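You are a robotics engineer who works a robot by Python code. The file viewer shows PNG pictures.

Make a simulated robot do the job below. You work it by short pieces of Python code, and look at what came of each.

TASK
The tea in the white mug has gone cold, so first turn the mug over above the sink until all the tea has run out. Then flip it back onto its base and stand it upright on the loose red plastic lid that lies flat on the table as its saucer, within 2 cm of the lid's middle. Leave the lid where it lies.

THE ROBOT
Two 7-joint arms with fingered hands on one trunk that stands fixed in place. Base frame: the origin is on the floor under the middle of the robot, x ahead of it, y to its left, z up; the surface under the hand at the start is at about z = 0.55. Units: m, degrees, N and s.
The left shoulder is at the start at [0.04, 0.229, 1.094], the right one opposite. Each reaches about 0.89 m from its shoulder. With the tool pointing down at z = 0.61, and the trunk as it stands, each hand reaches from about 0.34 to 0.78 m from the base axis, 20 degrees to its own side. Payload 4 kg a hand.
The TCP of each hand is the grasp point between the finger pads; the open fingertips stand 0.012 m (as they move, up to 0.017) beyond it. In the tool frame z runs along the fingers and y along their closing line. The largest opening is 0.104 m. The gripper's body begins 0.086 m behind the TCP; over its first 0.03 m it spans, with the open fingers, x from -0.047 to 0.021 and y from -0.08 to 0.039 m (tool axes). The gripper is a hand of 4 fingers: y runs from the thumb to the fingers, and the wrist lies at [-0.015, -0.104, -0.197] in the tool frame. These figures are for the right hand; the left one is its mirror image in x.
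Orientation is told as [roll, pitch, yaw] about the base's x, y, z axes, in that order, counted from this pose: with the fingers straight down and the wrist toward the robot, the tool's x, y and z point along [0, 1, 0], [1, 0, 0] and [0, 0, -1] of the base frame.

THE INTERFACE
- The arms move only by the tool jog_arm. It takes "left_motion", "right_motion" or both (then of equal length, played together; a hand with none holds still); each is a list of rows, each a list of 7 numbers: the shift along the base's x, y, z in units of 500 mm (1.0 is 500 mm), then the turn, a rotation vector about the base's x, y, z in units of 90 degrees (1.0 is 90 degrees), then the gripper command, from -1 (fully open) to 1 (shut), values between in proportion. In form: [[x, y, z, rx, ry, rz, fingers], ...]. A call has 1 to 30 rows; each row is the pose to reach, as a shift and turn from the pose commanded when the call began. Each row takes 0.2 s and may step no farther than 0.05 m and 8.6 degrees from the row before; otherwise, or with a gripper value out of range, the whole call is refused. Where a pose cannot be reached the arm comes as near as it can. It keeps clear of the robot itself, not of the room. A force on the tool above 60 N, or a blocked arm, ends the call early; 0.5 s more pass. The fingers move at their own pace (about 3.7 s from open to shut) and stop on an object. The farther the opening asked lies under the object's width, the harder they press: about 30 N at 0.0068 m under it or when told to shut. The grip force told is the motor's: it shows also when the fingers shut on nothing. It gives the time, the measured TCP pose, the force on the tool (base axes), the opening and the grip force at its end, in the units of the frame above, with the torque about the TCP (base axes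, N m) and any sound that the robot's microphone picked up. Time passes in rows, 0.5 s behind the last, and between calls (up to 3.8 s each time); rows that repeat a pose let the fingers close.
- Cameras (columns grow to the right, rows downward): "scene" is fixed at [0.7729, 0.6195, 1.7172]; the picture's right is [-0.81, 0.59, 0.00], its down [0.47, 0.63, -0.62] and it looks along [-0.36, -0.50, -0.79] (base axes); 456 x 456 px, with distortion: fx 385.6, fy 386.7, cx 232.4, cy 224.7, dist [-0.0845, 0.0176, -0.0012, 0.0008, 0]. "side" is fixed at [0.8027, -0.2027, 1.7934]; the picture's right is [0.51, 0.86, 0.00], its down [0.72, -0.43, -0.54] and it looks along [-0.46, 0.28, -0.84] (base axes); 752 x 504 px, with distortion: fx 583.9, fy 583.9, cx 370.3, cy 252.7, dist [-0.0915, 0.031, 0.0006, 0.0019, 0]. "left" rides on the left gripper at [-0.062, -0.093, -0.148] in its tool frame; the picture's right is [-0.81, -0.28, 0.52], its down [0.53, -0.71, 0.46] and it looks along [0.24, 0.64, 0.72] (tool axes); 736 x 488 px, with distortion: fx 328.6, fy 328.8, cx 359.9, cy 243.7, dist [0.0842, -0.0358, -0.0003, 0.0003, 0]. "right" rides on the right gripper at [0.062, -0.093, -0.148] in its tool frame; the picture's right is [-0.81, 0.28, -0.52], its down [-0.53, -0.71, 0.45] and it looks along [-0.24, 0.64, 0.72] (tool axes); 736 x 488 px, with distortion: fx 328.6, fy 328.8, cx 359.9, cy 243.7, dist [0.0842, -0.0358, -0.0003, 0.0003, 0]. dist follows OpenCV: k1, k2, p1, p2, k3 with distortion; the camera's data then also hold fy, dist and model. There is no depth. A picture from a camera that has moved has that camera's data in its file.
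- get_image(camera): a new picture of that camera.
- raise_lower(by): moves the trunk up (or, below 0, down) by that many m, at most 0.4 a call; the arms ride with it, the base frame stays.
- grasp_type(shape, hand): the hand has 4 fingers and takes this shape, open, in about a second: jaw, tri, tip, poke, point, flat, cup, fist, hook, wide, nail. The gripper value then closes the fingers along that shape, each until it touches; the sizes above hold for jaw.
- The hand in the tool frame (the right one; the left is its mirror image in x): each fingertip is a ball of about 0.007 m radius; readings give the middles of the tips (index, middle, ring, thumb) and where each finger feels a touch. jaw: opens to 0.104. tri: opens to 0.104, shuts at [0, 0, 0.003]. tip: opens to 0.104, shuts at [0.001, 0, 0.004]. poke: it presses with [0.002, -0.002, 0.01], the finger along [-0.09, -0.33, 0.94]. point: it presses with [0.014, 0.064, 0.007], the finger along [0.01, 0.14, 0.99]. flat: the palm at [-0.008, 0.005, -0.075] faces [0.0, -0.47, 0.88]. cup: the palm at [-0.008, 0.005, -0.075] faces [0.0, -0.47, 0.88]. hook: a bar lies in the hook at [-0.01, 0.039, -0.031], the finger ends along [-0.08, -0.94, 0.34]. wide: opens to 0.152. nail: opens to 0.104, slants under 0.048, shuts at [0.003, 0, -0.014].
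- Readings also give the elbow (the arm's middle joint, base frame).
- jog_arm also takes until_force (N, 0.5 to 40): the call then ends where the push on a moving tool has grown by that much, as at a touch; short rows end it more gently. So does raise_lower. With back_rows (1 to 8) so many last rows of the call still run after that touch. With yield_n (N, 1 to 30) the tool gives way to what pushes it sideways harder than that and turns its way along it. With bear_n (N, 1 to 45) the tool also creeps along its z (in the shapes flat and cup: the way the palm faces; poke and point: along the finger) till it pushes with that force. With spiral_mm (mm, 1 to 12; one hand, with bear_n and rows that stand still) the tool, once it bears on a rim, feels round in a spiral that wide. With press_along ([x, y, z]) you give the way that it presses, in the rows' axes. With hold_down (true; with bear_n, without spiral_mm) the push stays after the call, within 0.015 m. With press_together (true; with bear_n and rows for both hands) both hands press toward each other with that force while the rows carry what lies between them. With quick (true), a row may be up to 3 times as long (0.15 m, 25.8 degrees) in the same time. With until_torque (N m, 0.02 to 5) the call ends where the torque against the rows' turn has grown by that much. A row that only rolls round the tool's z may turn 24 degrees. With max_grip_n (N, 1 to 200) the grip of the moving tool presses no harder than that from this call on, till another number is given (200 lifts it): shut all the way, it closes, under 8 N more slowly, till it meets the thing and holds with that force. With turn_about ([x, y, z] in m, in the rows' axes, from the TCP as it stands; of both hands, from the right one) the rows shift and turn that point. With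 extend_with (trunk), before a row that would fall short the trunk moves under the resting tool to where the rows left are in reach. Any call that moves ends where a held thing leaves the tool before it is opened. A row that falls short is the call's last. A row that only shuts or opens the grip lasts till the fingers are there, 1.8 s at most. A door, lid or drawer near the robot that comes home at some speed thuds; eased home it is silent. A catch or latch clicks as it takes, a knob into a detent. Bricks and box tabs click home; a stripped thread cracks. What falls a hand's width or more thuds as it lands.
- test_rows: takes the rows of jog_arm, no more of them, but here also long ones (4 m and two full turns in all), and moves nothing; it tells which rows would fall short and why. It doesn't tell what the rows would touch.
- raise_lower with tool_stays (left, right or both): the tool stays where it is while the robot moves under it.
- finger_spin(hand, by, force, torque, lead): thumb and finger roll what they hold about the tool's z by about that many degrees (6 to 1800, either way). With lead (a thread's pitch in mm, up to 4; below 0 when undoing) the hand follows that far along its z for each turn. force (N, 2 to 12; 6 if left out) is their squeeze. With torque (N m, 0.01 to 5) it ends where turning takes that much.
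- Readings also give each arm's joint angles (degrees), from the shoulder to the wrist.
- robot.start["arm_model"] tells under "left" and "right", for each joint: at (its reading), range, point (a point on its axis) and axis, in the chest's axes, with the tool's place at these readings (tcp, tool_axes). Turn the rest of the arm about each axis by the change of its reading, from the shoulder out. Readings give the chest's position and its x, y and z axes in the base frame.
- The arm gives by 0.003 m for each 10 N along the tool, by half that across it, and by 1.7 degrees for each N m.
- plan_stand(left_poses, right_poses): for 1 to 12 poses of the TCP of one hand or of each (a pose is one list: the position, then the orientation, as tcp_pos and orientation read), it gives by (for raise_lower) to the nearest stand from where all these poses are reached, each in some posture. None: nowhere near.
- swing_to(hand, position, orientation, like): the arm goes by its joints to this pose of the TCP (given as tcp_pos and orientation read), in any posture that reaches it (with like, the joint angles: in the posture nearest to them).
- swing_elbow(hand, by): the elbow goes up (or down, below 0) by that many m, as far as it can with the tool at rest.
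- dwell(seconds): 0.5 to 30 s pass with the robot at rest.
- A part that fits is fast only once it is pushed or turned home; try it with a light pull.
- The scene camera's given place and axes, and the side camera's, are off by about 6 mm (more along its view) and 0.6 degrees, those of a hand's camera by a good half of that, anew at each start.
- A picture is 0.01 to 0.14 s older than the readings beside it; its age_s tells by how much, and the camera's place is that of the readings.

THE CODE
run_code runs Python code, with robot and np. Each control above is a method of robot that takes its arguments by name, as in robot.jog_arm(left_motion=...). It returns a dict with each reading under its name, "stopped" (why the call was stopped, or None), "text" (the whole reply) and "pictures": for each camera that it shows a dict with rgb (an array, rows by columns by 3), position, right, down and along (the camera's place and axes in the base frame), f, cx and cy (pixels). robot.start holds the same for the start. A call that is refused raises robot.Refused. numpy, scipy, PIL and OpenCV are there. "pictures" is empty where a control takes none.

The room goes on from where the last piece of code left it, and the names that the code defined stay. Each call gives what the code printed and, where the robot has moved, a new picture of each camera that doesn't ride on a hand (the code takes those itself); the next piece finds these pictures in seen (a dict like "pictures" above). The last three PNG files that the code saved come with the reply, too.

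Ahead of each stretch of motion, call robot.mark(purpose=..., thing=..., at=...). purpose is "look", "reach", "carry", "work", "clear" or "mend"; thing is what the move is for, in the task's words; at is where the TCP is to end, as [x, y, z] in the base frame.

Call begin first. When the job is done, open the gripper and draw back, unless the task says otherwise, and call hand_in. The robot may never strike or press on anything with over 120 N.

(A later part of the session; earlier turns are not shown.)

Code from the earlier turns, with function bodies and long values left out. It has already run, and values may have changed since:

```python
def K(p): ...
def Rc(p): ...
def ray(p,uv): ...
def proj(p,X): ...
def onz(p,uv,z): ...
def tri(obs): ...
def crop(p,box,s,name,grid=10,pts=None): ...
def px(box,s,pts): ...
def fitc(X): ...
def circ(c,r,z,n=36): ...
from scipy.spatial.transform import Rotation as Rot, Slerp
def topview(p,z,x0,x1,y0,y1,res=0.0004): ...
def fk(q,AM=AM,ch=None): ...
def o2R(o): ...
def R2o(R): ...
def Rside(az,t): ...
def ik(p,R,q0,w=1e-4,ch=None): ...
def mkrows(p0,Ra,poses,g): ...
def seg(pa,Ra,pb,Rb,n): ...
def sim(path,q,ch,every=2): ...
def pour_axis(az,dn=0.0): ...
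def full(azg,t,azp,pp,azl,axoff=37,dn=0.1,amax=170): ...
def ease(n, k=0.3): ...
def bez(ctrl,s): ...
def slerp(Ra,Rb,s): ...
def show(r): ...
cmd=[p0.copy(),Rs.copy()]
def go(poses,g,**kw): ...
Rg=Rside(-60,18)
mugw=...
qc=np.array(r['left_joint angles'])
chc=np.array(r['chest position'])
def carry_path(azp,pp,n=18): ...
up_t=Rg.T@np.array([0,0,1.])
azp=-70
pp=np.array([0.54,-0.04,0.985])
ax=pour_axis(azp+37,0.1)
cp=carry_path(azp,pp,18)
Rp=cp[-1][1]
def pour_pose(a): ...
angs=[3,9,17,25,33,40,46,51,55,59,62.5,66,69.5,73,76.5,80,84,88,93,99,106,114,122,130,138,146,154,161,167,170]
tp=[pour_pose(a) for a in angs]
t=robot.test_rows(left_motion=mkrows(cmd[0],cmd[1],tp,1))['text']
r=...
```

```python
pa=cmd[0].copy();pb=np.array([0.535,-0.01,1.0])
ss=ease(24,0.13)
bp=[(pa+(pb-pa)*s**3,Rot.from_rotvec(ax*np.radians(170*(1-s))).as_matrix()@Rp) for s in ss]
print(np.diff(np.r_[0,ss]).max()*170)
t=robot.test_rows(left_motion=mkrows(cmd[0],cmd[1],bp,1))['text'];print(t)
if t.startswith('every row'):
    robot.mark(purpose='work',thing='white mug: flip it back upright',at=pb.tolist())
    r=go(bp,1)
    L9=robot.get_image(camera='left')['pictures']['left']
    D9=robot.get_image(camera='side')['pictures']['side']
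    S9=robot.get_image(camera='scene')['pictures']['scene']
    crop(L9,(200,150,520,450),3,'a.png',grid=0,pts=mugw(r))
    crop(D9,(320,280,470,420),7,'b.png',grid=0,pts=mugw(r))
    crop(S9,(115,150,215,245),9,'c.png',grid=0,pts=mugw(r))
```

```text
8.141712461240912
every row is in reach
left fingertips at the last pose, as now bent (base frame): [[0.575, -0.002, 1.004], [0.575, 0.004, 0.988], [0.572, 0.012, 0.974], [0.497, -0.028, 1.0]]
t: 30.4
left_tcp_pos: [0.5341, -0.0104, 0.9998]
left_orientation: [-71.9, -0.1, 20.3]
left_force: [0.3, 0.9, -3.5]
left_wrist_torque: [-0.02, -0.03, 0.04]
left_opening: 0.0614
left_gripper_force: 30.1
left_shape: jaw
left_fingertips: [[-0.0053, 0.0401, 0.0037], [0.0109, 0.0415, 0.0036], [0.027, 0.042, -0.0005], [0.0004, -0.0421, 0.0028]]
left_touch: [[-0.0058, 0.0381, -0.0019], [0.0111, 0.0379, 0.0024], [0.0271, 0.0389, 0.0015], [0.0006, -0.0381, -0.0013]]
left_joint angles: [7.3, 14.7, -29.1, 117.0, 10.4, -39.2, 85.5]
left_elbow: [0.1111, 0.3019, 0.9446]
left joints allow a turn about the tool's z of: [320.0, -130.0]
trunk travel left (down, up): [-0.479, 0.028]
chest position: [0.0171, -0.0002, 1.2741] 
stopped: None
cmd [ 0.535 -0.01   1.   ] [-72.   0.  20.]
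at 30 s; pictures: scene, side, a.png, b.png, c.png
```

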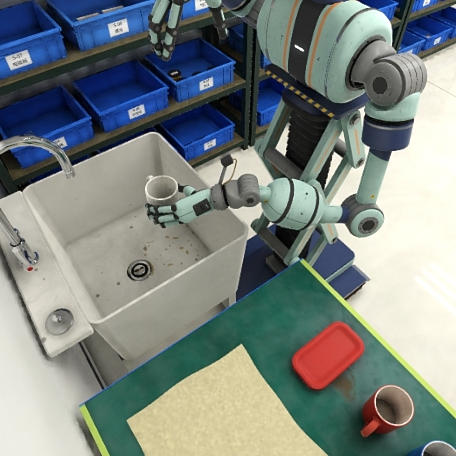

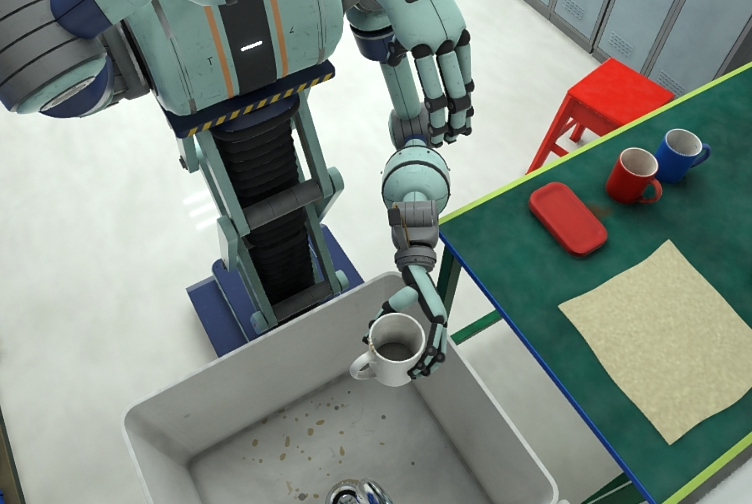

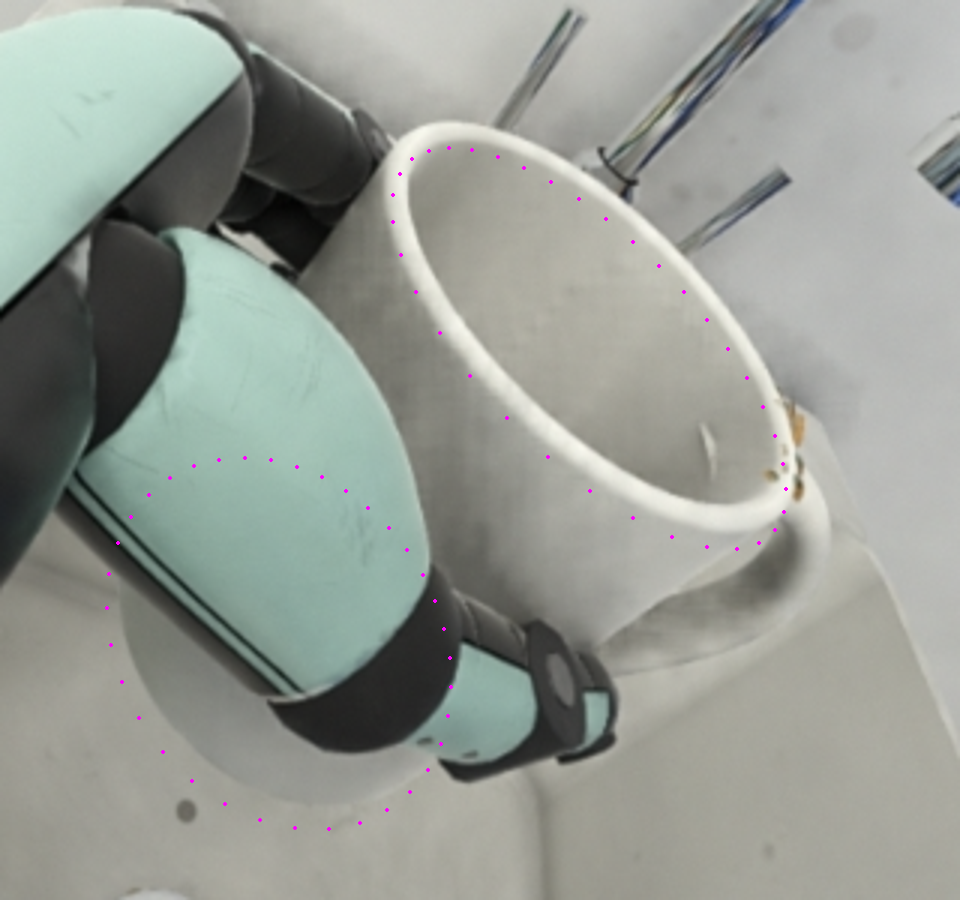

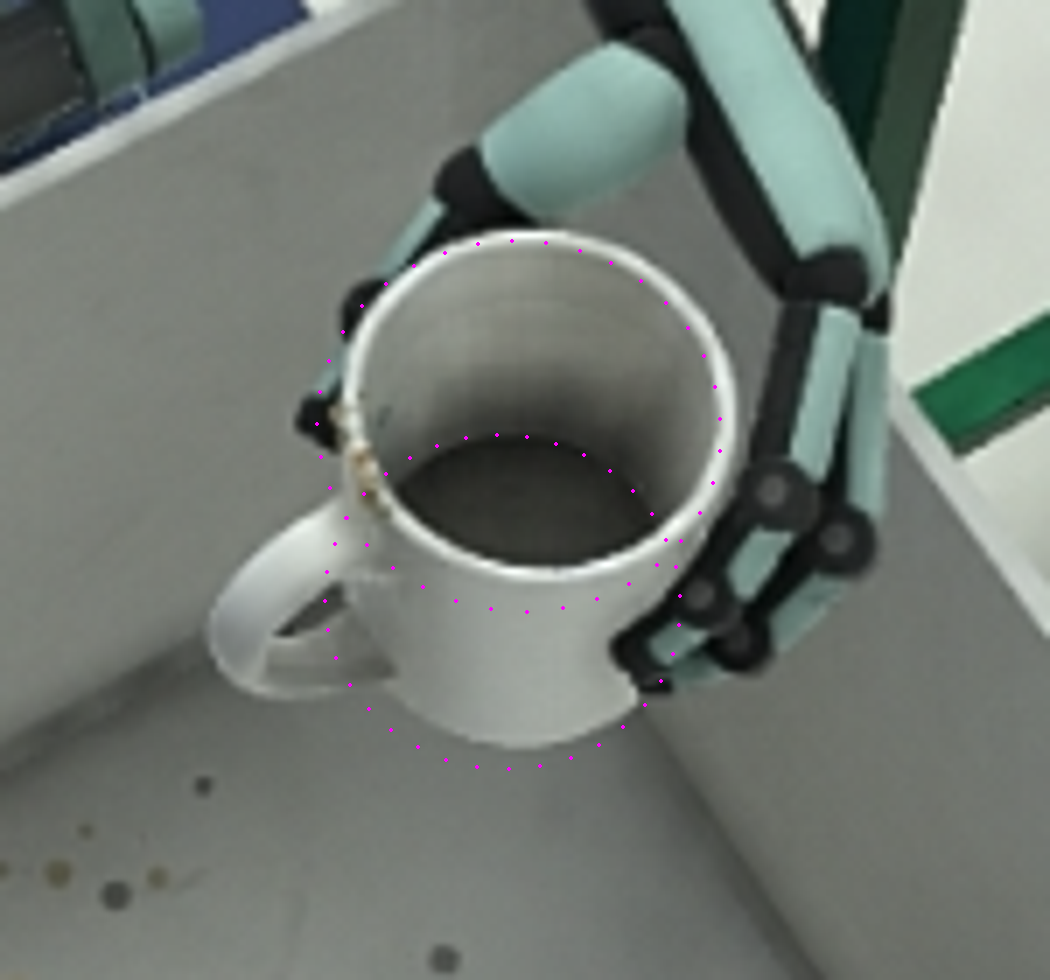

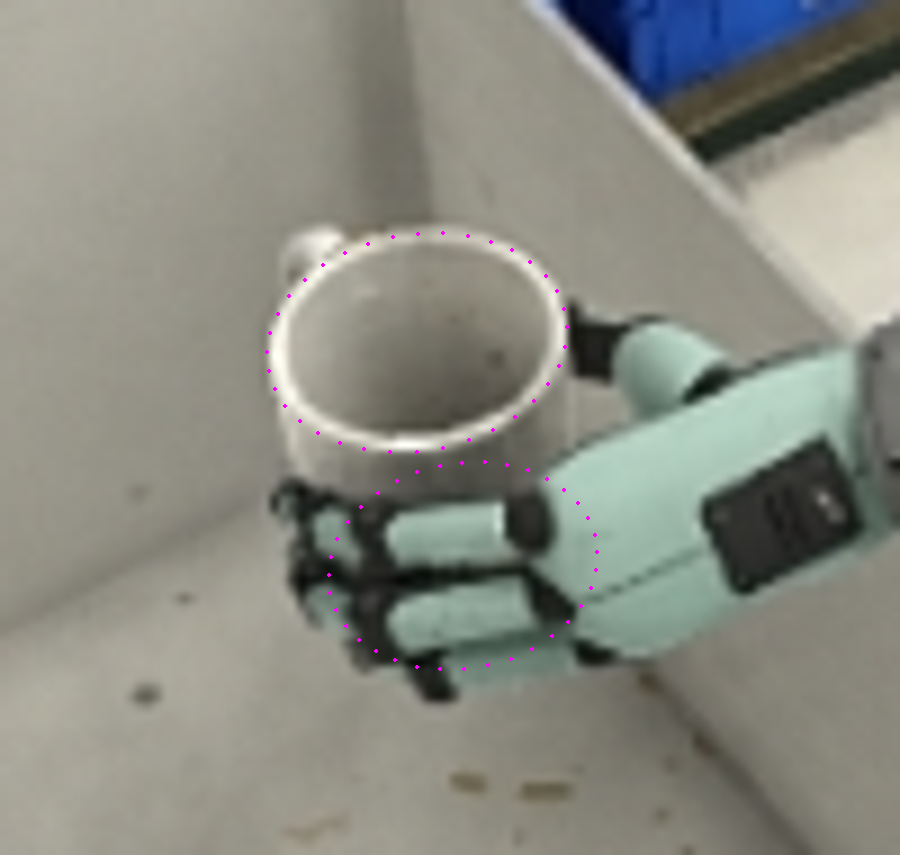

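```python
lid=np.array([0.409,0.502]);azl=-30
al=np.array([np.cos(np.radians(azl)),np.sin(np.radians(azl))])
pl=np.r_[lid+0.0085*al,0.903];Rl=Rside(azl,18)
a=cmd[0].copy()
cp2=[(bez([a,[0.50,0.22,0.99],np.r_[pl[:2],0.985],pl],s),Rside(azp+(azl-azp)*min(1,s*1.08),18)) for s in ease(20,0.35)]
print(max(np.linalg.norm(np.diff([a]+[p for p,_ in cp2],axis=0),axis=1)))
t=robot.test_rows(left_motion=mkrows(cmd[0],cmd[1],cp2+[(pl-[0,0,.03],Rl)],1))['text'];print(t)
if t.startswith('every row'):
    robot.mark(purpose='carry',thing='white mug onto the red lid',at=[float(pl[0]),float(pl[1]),0.885])
    r=go(cp2,1)
    L9=robot.get_image(camera='left')['pictures']['left']
    D9=robot.get_image(camera='side')['pictures']['side']
    S9=robot.get_image(camera='scene')['pictures']['scene']
    u=np.linspace(-1,1,15)
    lidp=np.array([[lid[0]+.0865*i,lid[1]+.05*j,.832] for i in u for j in u if abs(i)==1 or abs(j)==1])
    crop(L9,(0,0,736,488),2,'a.png',grid=0,pts=np.r_[mugw(r),lidp])
    crop(D9,(500,120,680,280),6,'b.png',grid=0,pts=np.r_[mugw(r),lidp])
    crop(S9,(280,280,430,440),6,'c.png',grid=0,pts=np.r_[mugw(r),lidp])
```

```text
0.05418247118113049
every row is in reach
left fingertips at the last pose, as now bent (base frame): [[0.441, 0.529, 0.877], [0.438, 0.533, 0.861], [0.43, 0.538, 0.847], [0.398, 0.459, 0.872]]
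Traceback (most recent call last):
  File "code19", line 11, in <module>
    r=go(cp2,1)
  File "code10", line 13, in go
    r=robot.jog_arm(left_motion=mkrows(cmd[0],cmd[1],poses,g),**kw)
Refused: row 7 steps farther than a row can; nothing moved
at 30 s; pictures: scene, side
```

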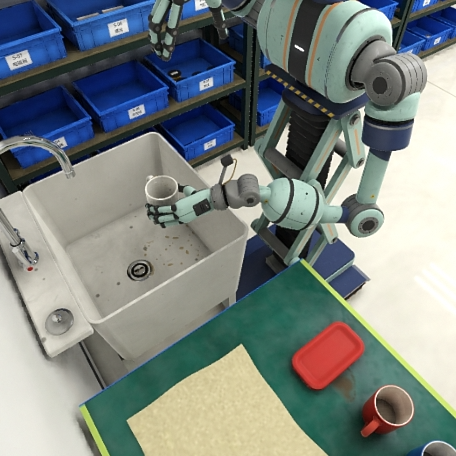

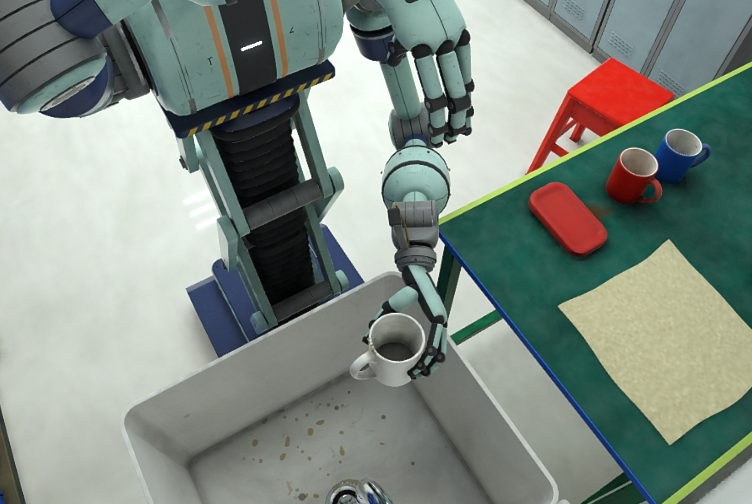

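```python
cp2=[(bez([a,[0.50,0.22,0.99],np.r_[pl[:2],0.985],pl],s),Rside(azp+(azl-azp)*min(1,s*1.08),18)) for s in ease(24,0.33)]
print(max(np.linalg.norm(np.diff([a]+[p for p,_ in cp2],axis=0),axis=1)))
robot.mark(purpose='carry',thing='white mug onto the red lid',at=[float(pl[0]),float(pl[1]),0.885])
r=go(cp2,1)
L9=robot.get_image(camera='left')['pictures']['left']
D9=robot.get_image(camera='side')['pictures']['side']
S9=robot.get_image(camera='scene')['pictures']['scene']
u=np.linspace(-1,1,15)
lidp=np.array([[lid[0]+.0865*i,lid[1]+.05*j,.832] for i in u for j in u if abs(i)==1 or abs(j)==1])
crop(L9,(0,0,736,488),2,'a.png',grid=0,pts=np.r_[mugw(r),lidp])
crop(D9,(500,120,680,280),6,'b.png',grid=0,pts=np.r_[mugw(r),lidp])
crop(S9,(280,280,430,440),6,'c.png',grid=0,pts=np.r_[mugw(r),lidp])
```

```text
0.04422850518063243
t: 35.3
left_tcp_pos: [0.4155, 0.4963, 0.9036]
left_orientation: [-71.8, 0.3, 60.4]
left_force: [0.3, 0.7, -2.9]
left_wrist_torque: [0.01, -0.04, 0.01]
left_opening: 0.0614
left_gripper_force: 30.0
left_shape: jaw
left_fingertips: [[-0.0053, 0.0401, 0.0037], [0.0109, 0.0415, 0.0036], [0.0281, 0.0428, -0.0002], [0.0004, -0.0421, 0.0028]]
left_touch: [[-0.0063, 0.0384, -0.0017], [0.0112, 0.0379, 0.0023], [0.0268, 0.0371, 0.001], [0.0004, -0.0379, -0.0013]]
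left_joint angles: [-39.1, 34.9, 22.9, 106.5, 28.0, -1.7, 93.2]
left_elbow: [-0.112, 0.4336, 1.0413]
left joints allow a turn about the tool's z of: [360.0, -190.0]
trunk travel left (down, up): [-0.479, 0.028]
chest position: [0.0167, -0.0, 1.2735] 
stopped: None
cmd [0.4164 0.4978 0.903 ] [-72.   0.  60.]
at 35 s; pictures: scene, side, a.png, b.png, c.png
```

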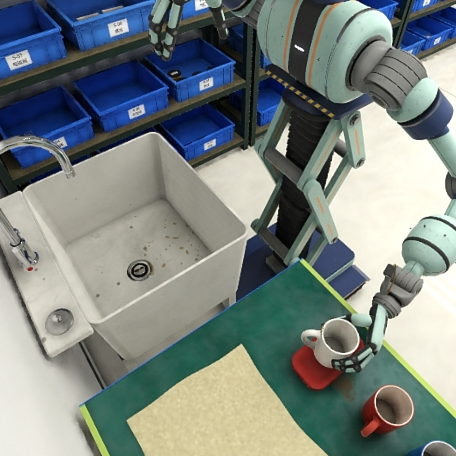

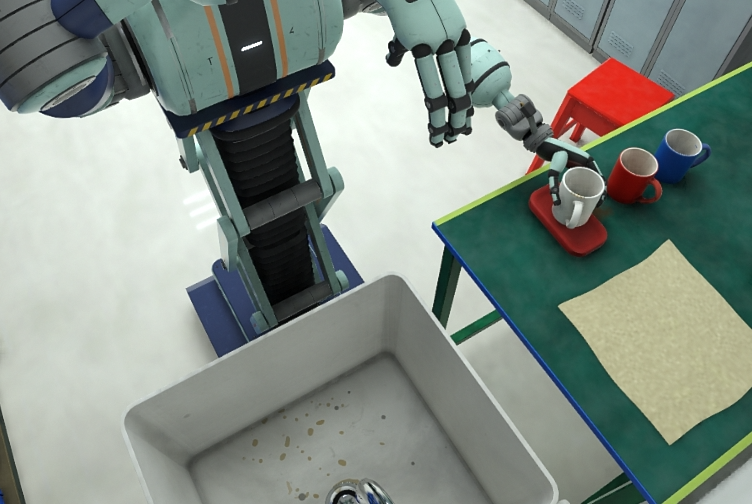

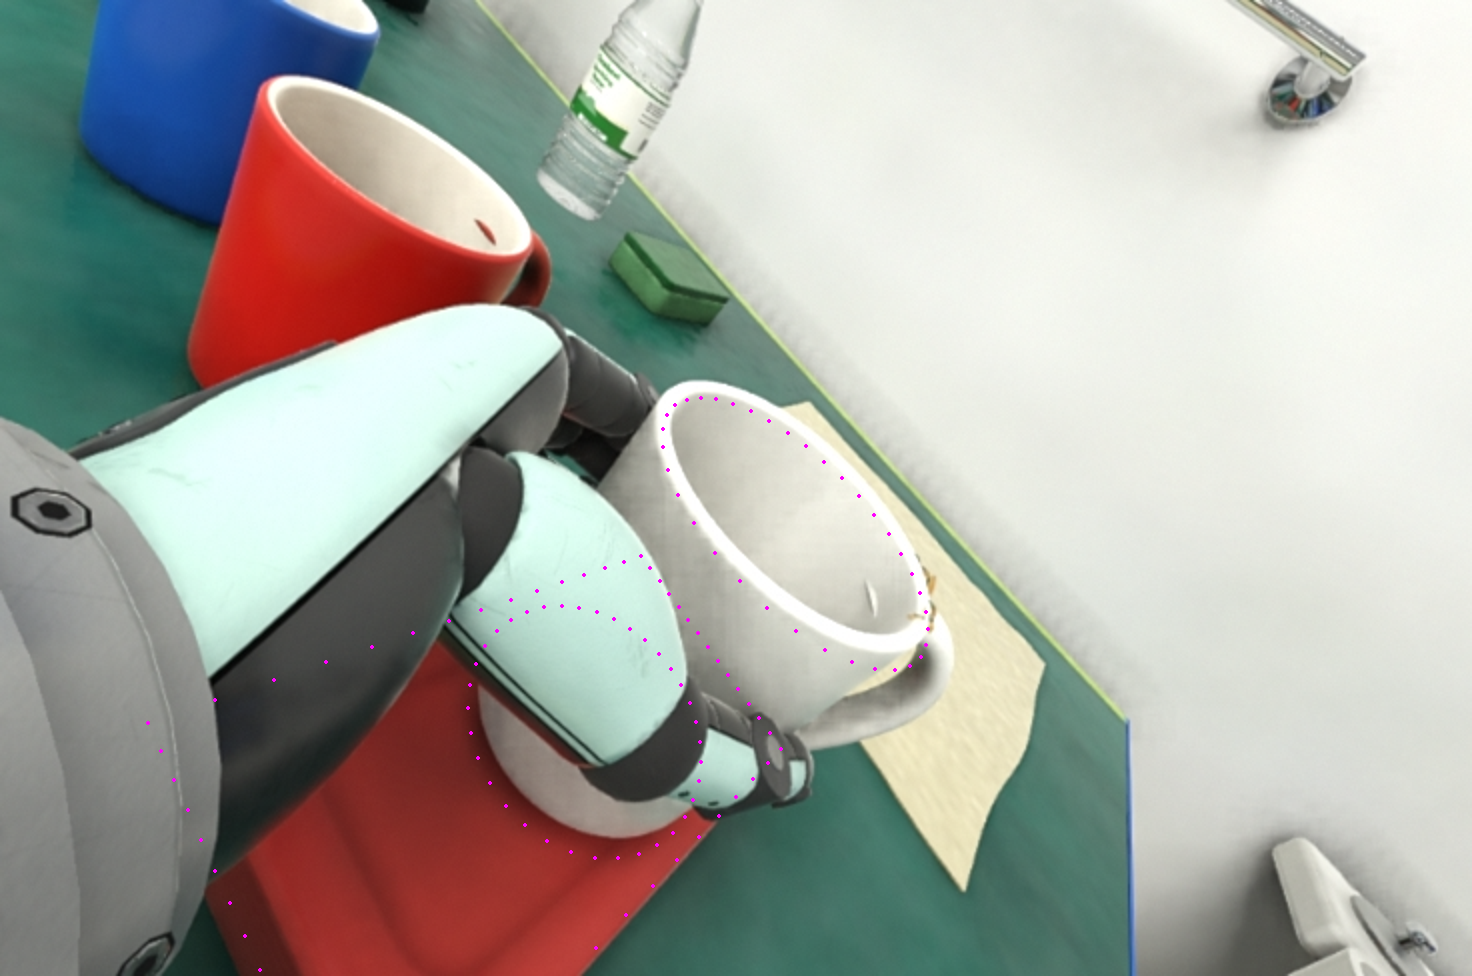

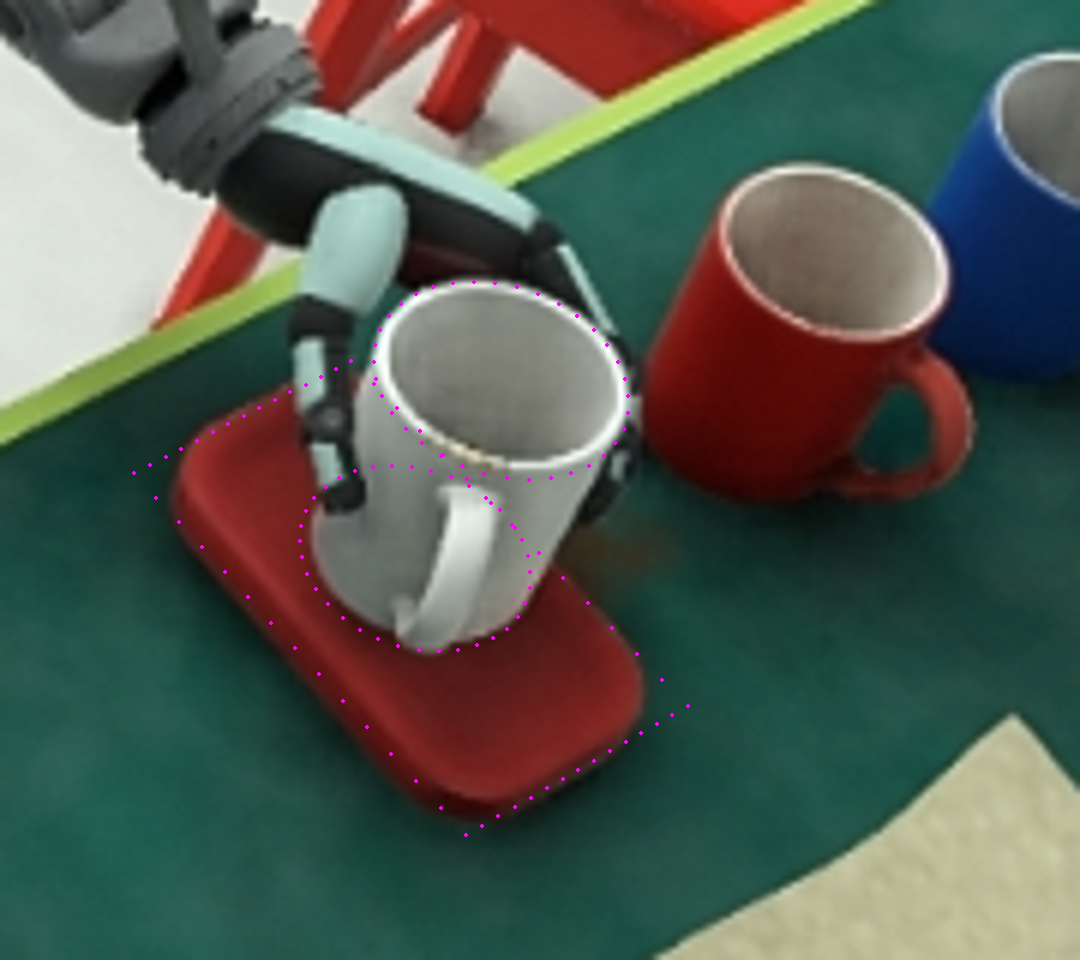

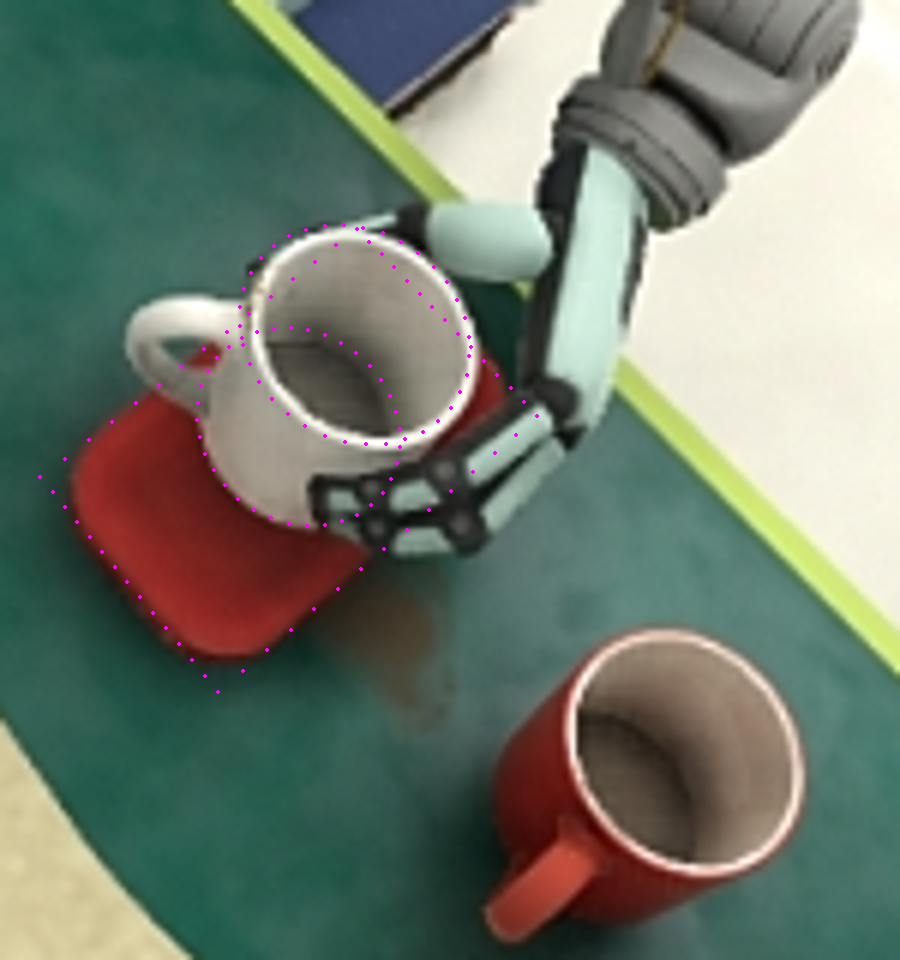

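```python
a=cmd[0].copy()
dz=[0.004,0.008,0.011,0.014,0.016,0.018,0.020,0.022,0.024,0.026,0.028,0.030]
r=go([(a+[0.0005,0.001,-d],Rl) for d in dz],1,until_force=3.5)
L10=robot.get_image(camera='left')['pictures']['left']
crop(L10,(0,0,736,488),2,'a.png',grid=0)
crop(robot.get_image(camera='side')['pictures']['side'],(500,120,680,280),6,'b.png',grid=0)
```

```text
t: 36.9
left_tcp_pos: [0.4164, 0.4985, 0.8935]
left_orientation: [-71.7, 0.3, 60.4]
left_force: [0.5, 0.0, -2.0]
left_wrist_torque: [0.0, -0.02, 0.01]
left_opening: 0.0615
left_gripper_force: 30.2
left_shape: jaw
left_fingertips: [[-0.0053, 0.0401, 0.0037], [0.0109, 0.0415, 0.0036], [0.0271, 0.0421, -0.0002], [0.0004, -0.0421, 0.0028]]
left_touch: [[-0.0057, 0.0376, -0.0023], [0.0107, 0.0376, 0.003], [0.0271, 0.0386, 0.0012], [-0.0005, -0.038, -0.0004]]
left_joint angles: [-38.3, 35.1, 21.6, 104.5, 28.1, -0.3, 92.8]
left_elbow: [-0.1079, 0.4352, 1.0382]
left joints allow a turn about the tool's z of: [360.0, -190.0]
trunk travel left (down, up): [-0.479, 0.028]
chest position: [0.0167, -0.0003, 1.2735]
stopped in row 5 (left hand): the force on the tool changed by as much as was asked; the commanded pose now lies on the row's line, as far along as the tool got 
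stopped: stopped in row 5 (left hand): the force on the tool changed by as much as was asked; the commanded pose now lies on the row's line, as far along as the tool got
cmd [0.4164 0.4985 0.8935] [-71.7   0.3  60.4]
at 37 s; pictures: scene, side, a.png, b.png
```

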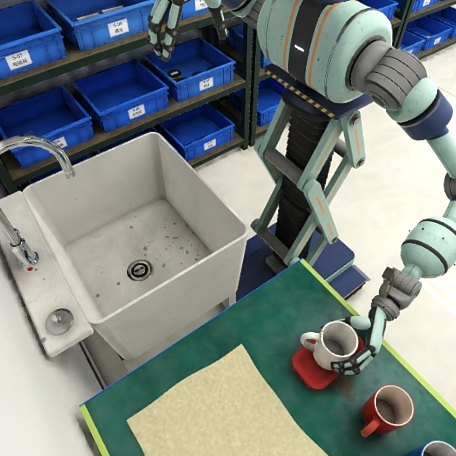

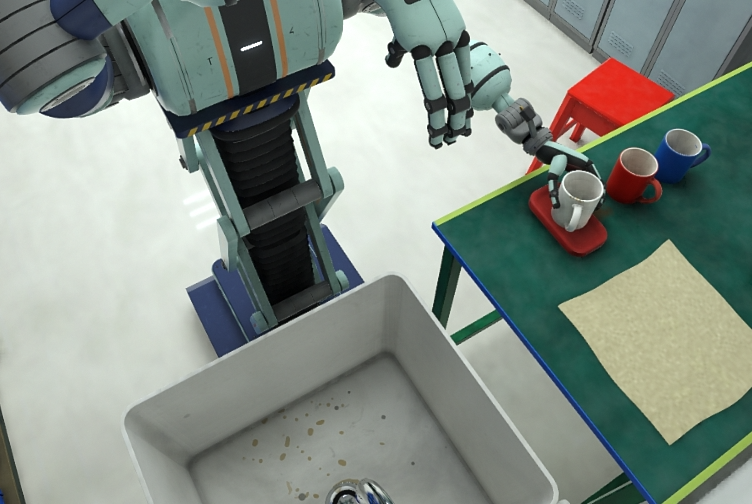

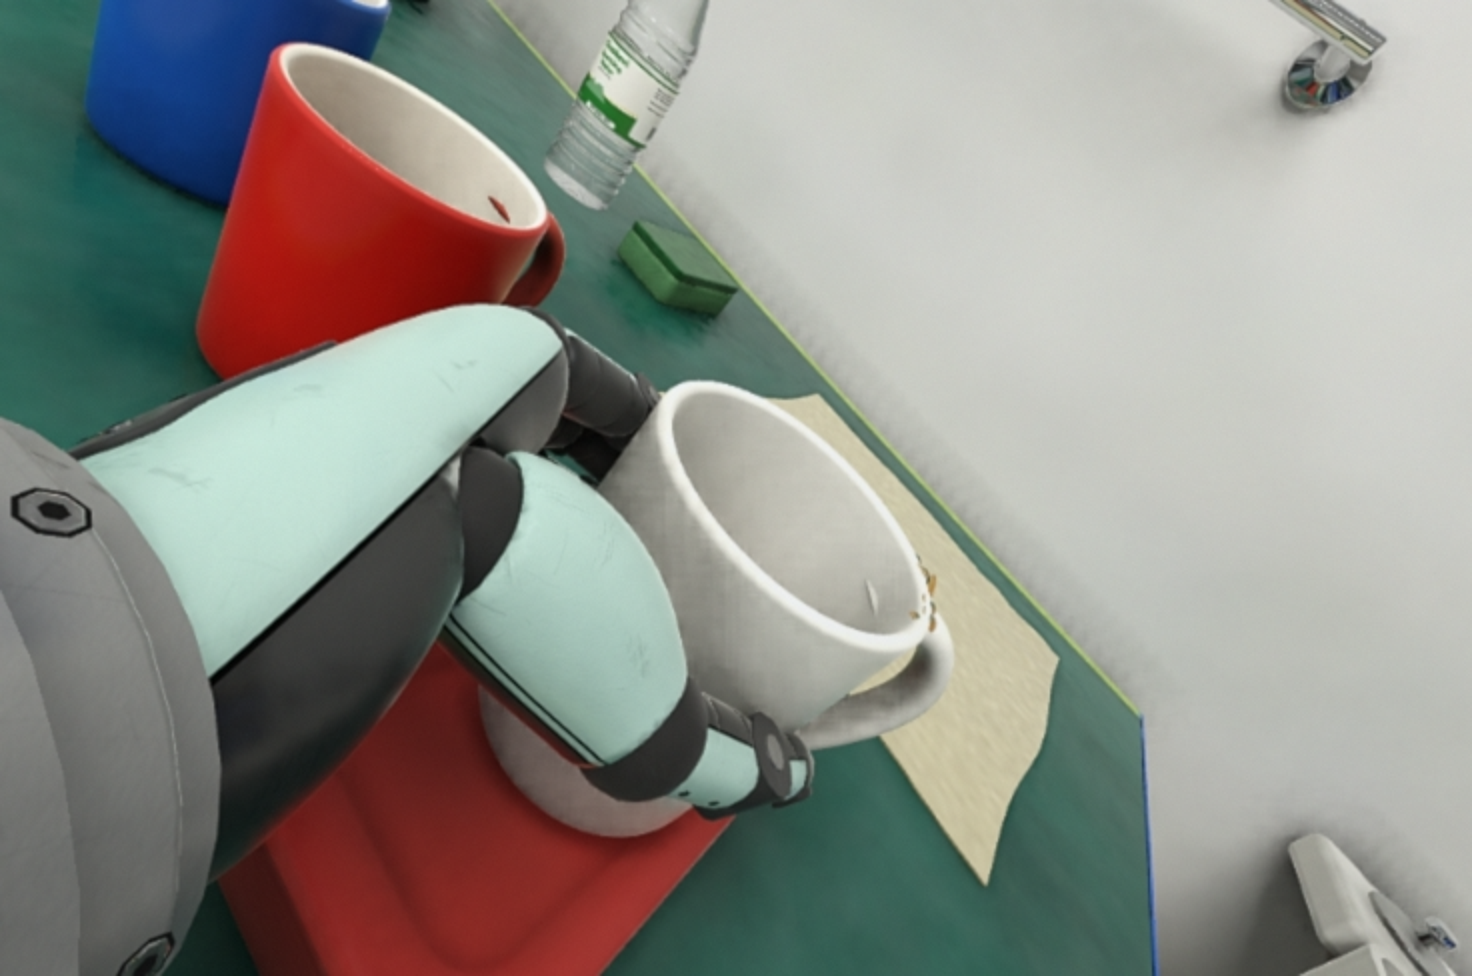

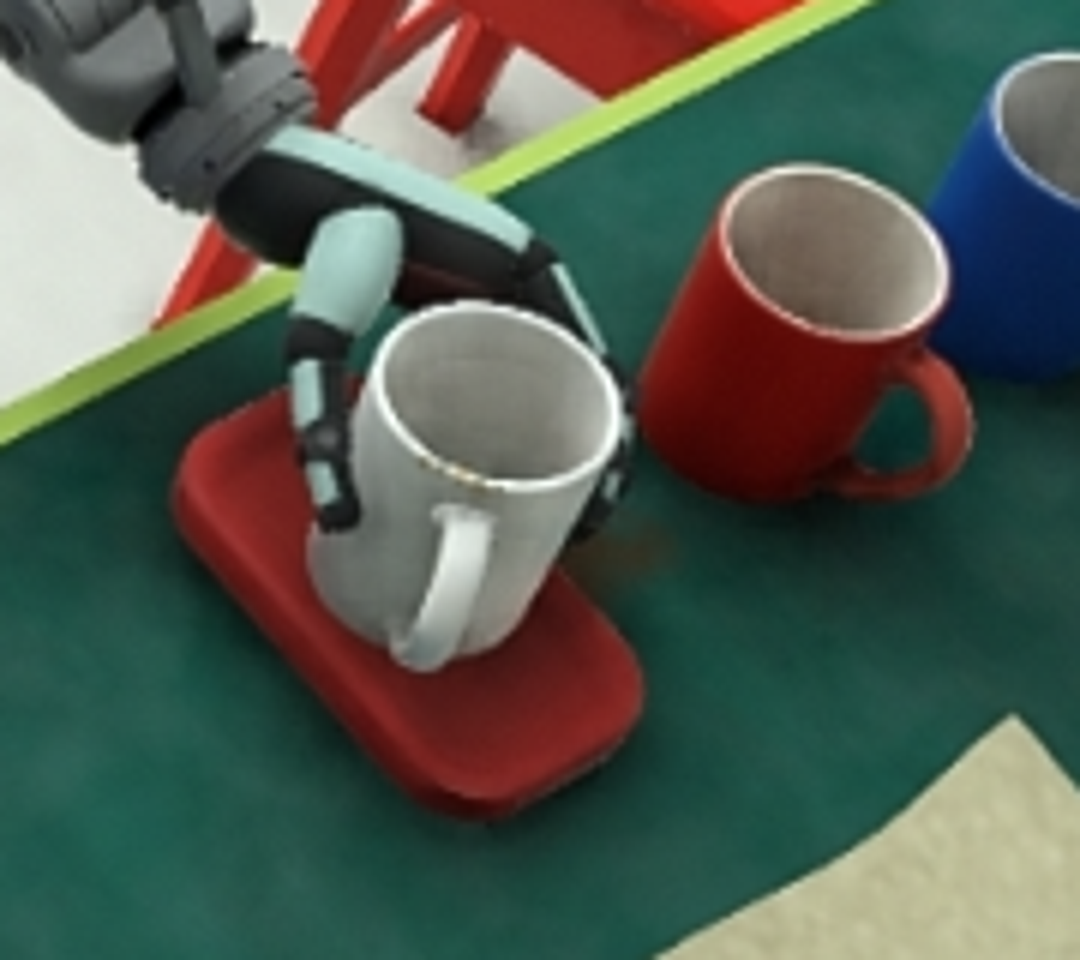

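```python
a=cmd[0].copy();Rn=cmd[1].copy()
r=go([(a+[0,0,-0.0013],Rn)]*3,1)
```

```text
t: 37.6
left_tcp_pos: [0.4167, 0.4975, 0.892]
left_orientation: [-71.8, 0.3, 60.4]
left_force: [0.9, 0.6, -0.5]
left_mean force: [0.02, -0.15, -0.15]
left_wrist_torque: [0.01, 0.09, 0.02]
left_opening: 0.0615
left_gripper_force: 30.0
left_shape: jaw
left_fingertips: [[-0.0053, 0.0401, 0.0037], [0.0109, 0.0415, 0.0036], [0.0271, 0.0421, -0.0002], [0.0004, -0.0421, 0.0028]]
left_touch: [[-0.0062, 0.0381, -0.0032], [0.0112, 0.0378, 0.0015], [0.0267, 0.0378, 0.0011], [-0.0002, -0.038, -0.0007]]
left_joint angles: [-38.1, 35.0, 21.5, 104.3, 28.0, -0.2, 92.8]
left_elbow: [-0.1079, 0.4352, 1.0382]
left joints allow a turn about the tool's z of: [360.0, -190.0]
trunk travel left (down, up): [-0.479, 0.028]
chest position: [0.018, -0.0002, 1.2733] 
stopped: None
cmd [0.4164 0.4985 0.8922] [-71.7   0.3  60.4]
at 38 s; pictures: scene, side
```

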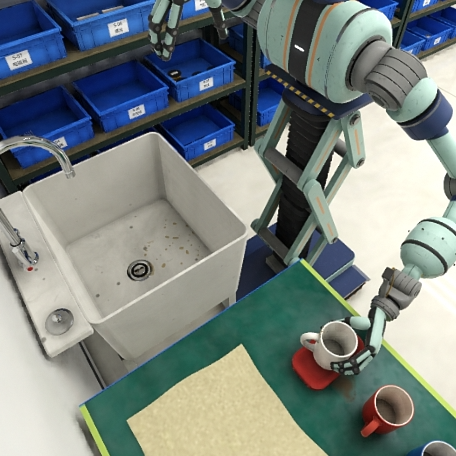

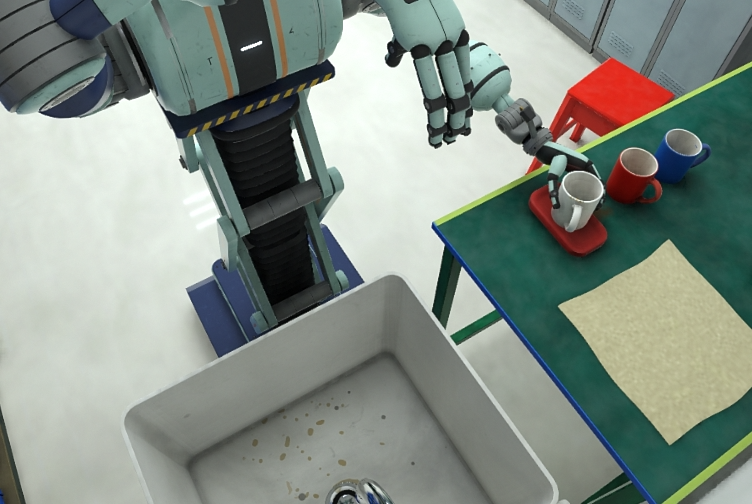

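```python
a=cmd[0].copy()
end=a-0.13*Rn[:,2]+[0,0,0.07]
rp=[(bez([a,a-0.08*Rn[:,2]+[0,0,0.005],end],s),Rn) for s in ease(10,0.4)]
t=robot.test_rows(left_motion=mkrows(cmd[0],cmd[1],rp,-1))['text'];print(t,end)
robot.mark(purpose='clear',thing='white mug',at=end.tolist())
r=go([(a,Rn)],-1)
if r['left_opening']>0.1 and t.startswith('every row'):
    r=go(rp,-1)
L11=robot.get_image(camera='left')['pictures']['left']
D11=robot.get_image(camera='side')['pictures']['side']
S11=robot.get_image(camera='scene')['pictures']['scene']
pts=np.r_[circ(lid,.0403,.933),circ(lid,.039,.839)]
crop(L11,(0,0,736,488),2,'a.png',grid=0,pts=pts)
crop(D11,(500,120,680,280),6,'b.png',grid=10,pts=pts)
crop(S11,(280,280,430,440),6,'c.png',grid=10,pts=pts)
```

```text
every row is in reach
left fingertips at the last pose, as now bent (base frame): [[0.335, 0.591, 1.006], [0.331, 0.596, 0.99], [0.323, 0.6, 0.976], [0.291, 0.522, 1.001]] [0.3092 0.5597 1.003 ]
t: 39.2
left_tcp_pos: [0.4174, 0.4985, 0.8912]
left_orientation: [-71.8, 0.3, 60.4]
left_force: [0.3, 0.3, 0.3]
left_mean force: [0.38, -0.3, -0.1]
left_wrist_torque: [0.01, -0.01, 0.0]
left_opening: 0.1017
left_gripper_force: 0.1
left_shape: jaw
left_fingertips: [[-0.0062, 0.0578, 0.0032], [0.0109, 0.059, 0.0043], [0.028, 0.0601, 0.0009], [-0.0001, -0.0601, 0.0008]]
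left_joint angles: [-38.2, 35.0, 21.4, 104.2, 28.0, 0.1, 92.7]
left_elbow: [-0.1079, 0.4352, 1.0382]
left joints allow a turn about the tool's z of: [360.0, -190.0]
trunk travel left (down, up): [-0.479, 0.028]
chest position: [0.0178, -0.0002, 1.2733] 
stopped: None
cmd [0.4164 0.4985 0.8922] [-71.7   0.3  60.4]
t: 42.0
left_tcp_pos: [0.3093, 0.5596, 1.0017]
left_orientation: [-72.2, -0.2, 60.1]
left_force: [0.1, -0.1, -0.7]
left_wrist_torque: [-0.02, 0.02, -0.03]
left_opening: 0.1014
left_gripper_force: 0.0
left_shape: jaw
left_fingertips: [[-0.0062, 0.0578, 0.0032], [0.0109, 0.059, 0.0043], [0.028, 0.0601, 0.0009], [-0.0001, -0.0601, 0.0008]]
left_joint angles: [-66.9, 35.1, 47.7, 115.2, -16.5, 9.8, 152.7]
left_elbow: [-0.1982, 0.4452, 1.1496]
left joints allow a turn about the tool's z of: [360.0, 0.0]
trunk travel left (down, up): [-0.479, 0.028]
chest position: [0.0178, -0.0001, 1.2738] 
stopped: None
cmd [0.3092 0.5597 1.003 ] [-71.7   0.3  60.4]
at 42 s; pictures: scene, side, a.png, b.png, c.png
```

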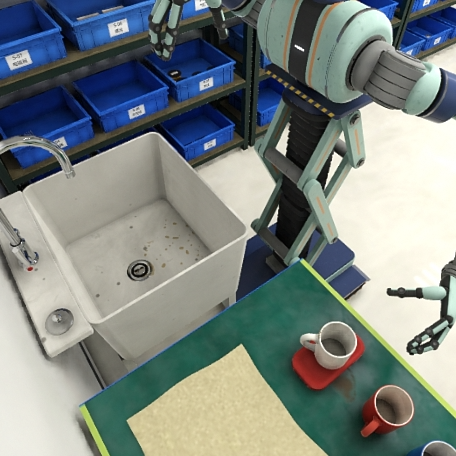

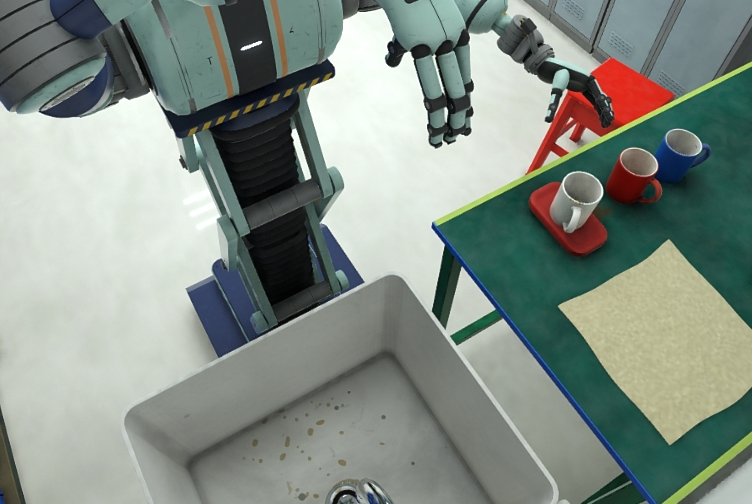

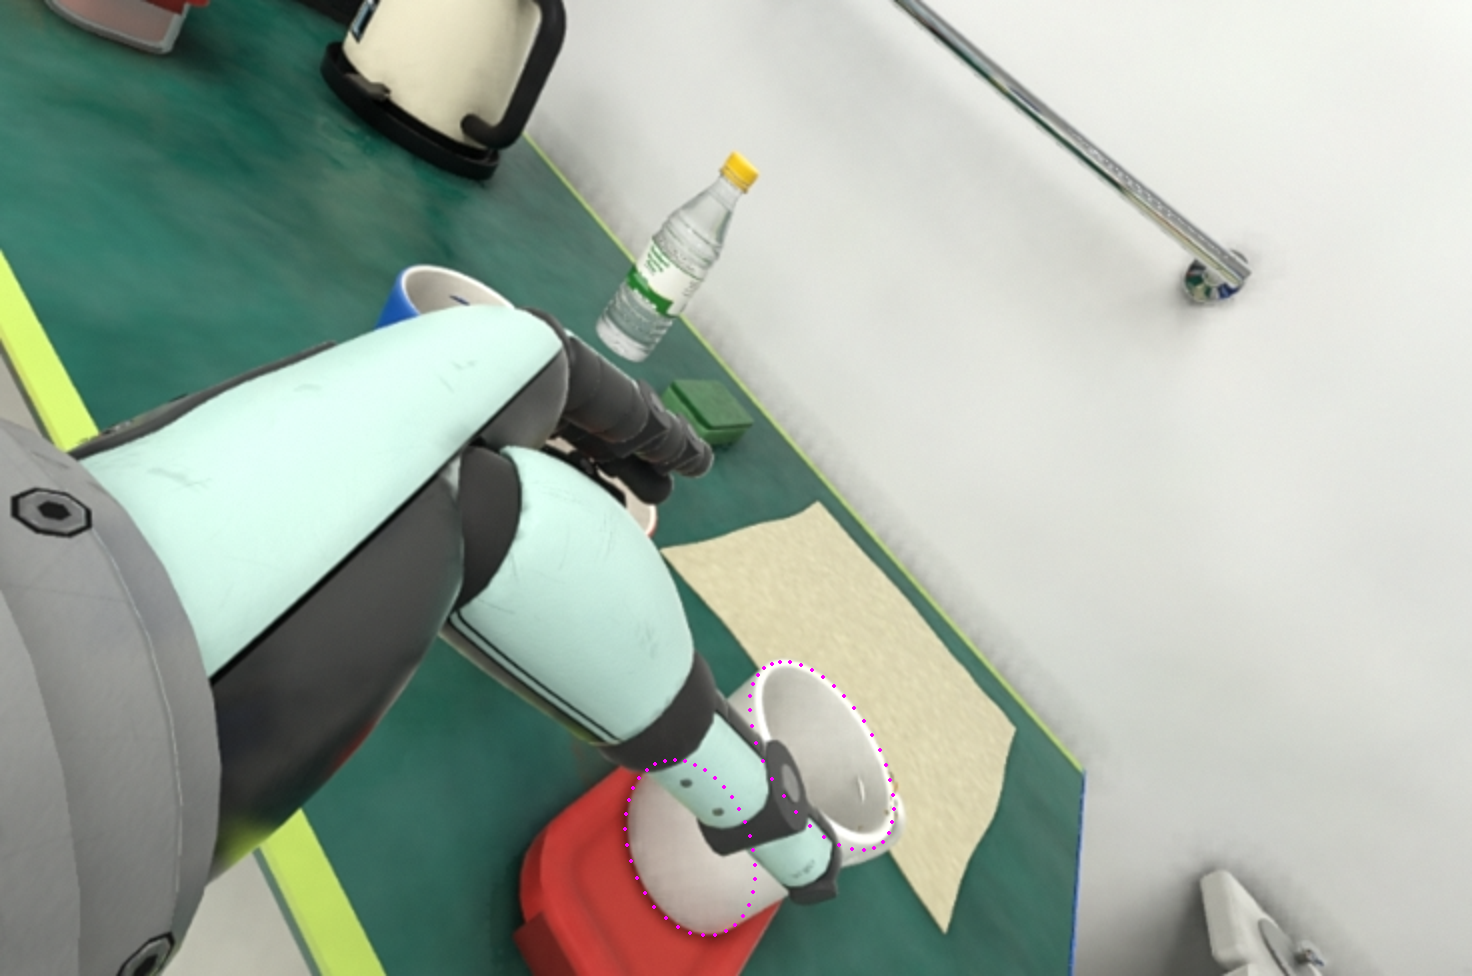

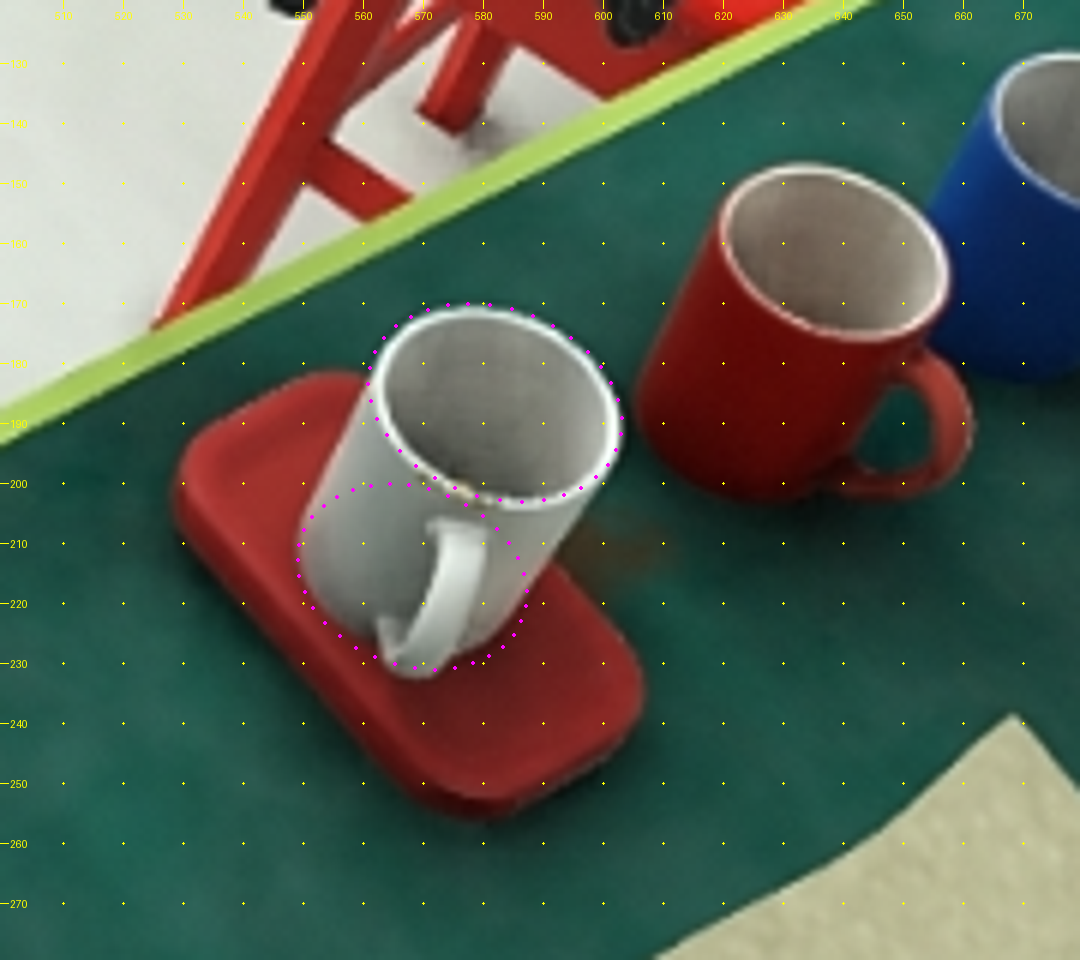

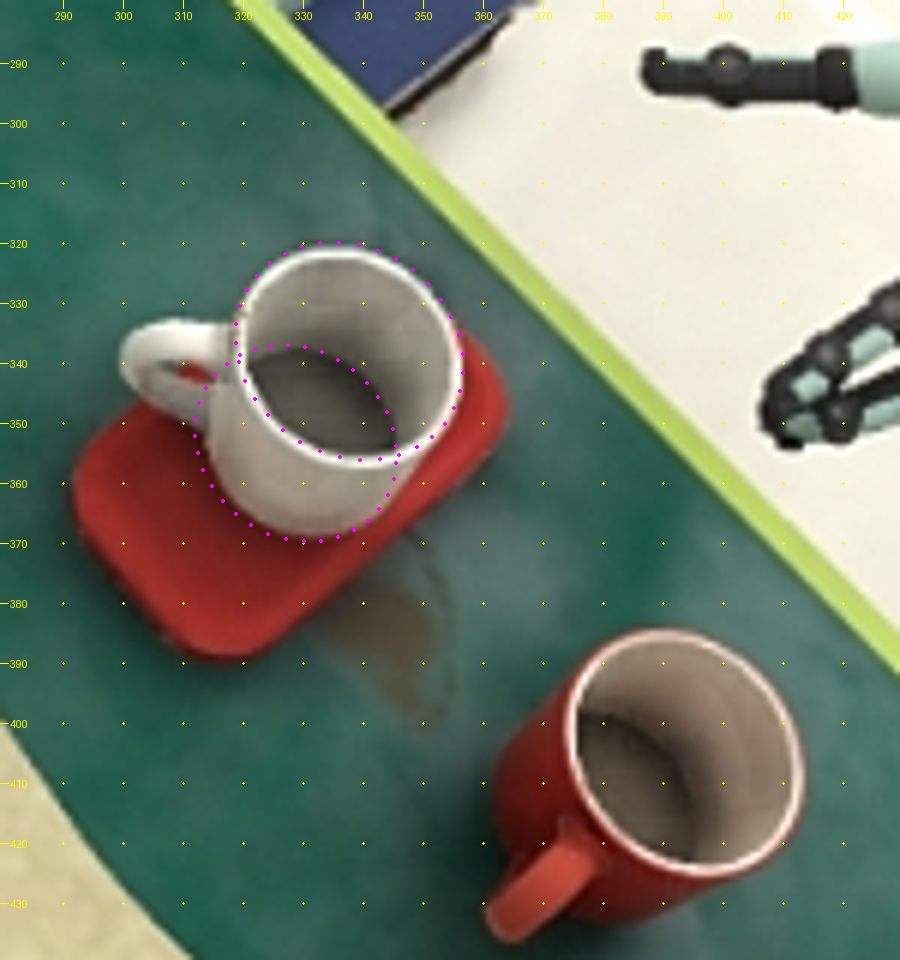

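Request:
hand_in()

```text
Handed in.
```

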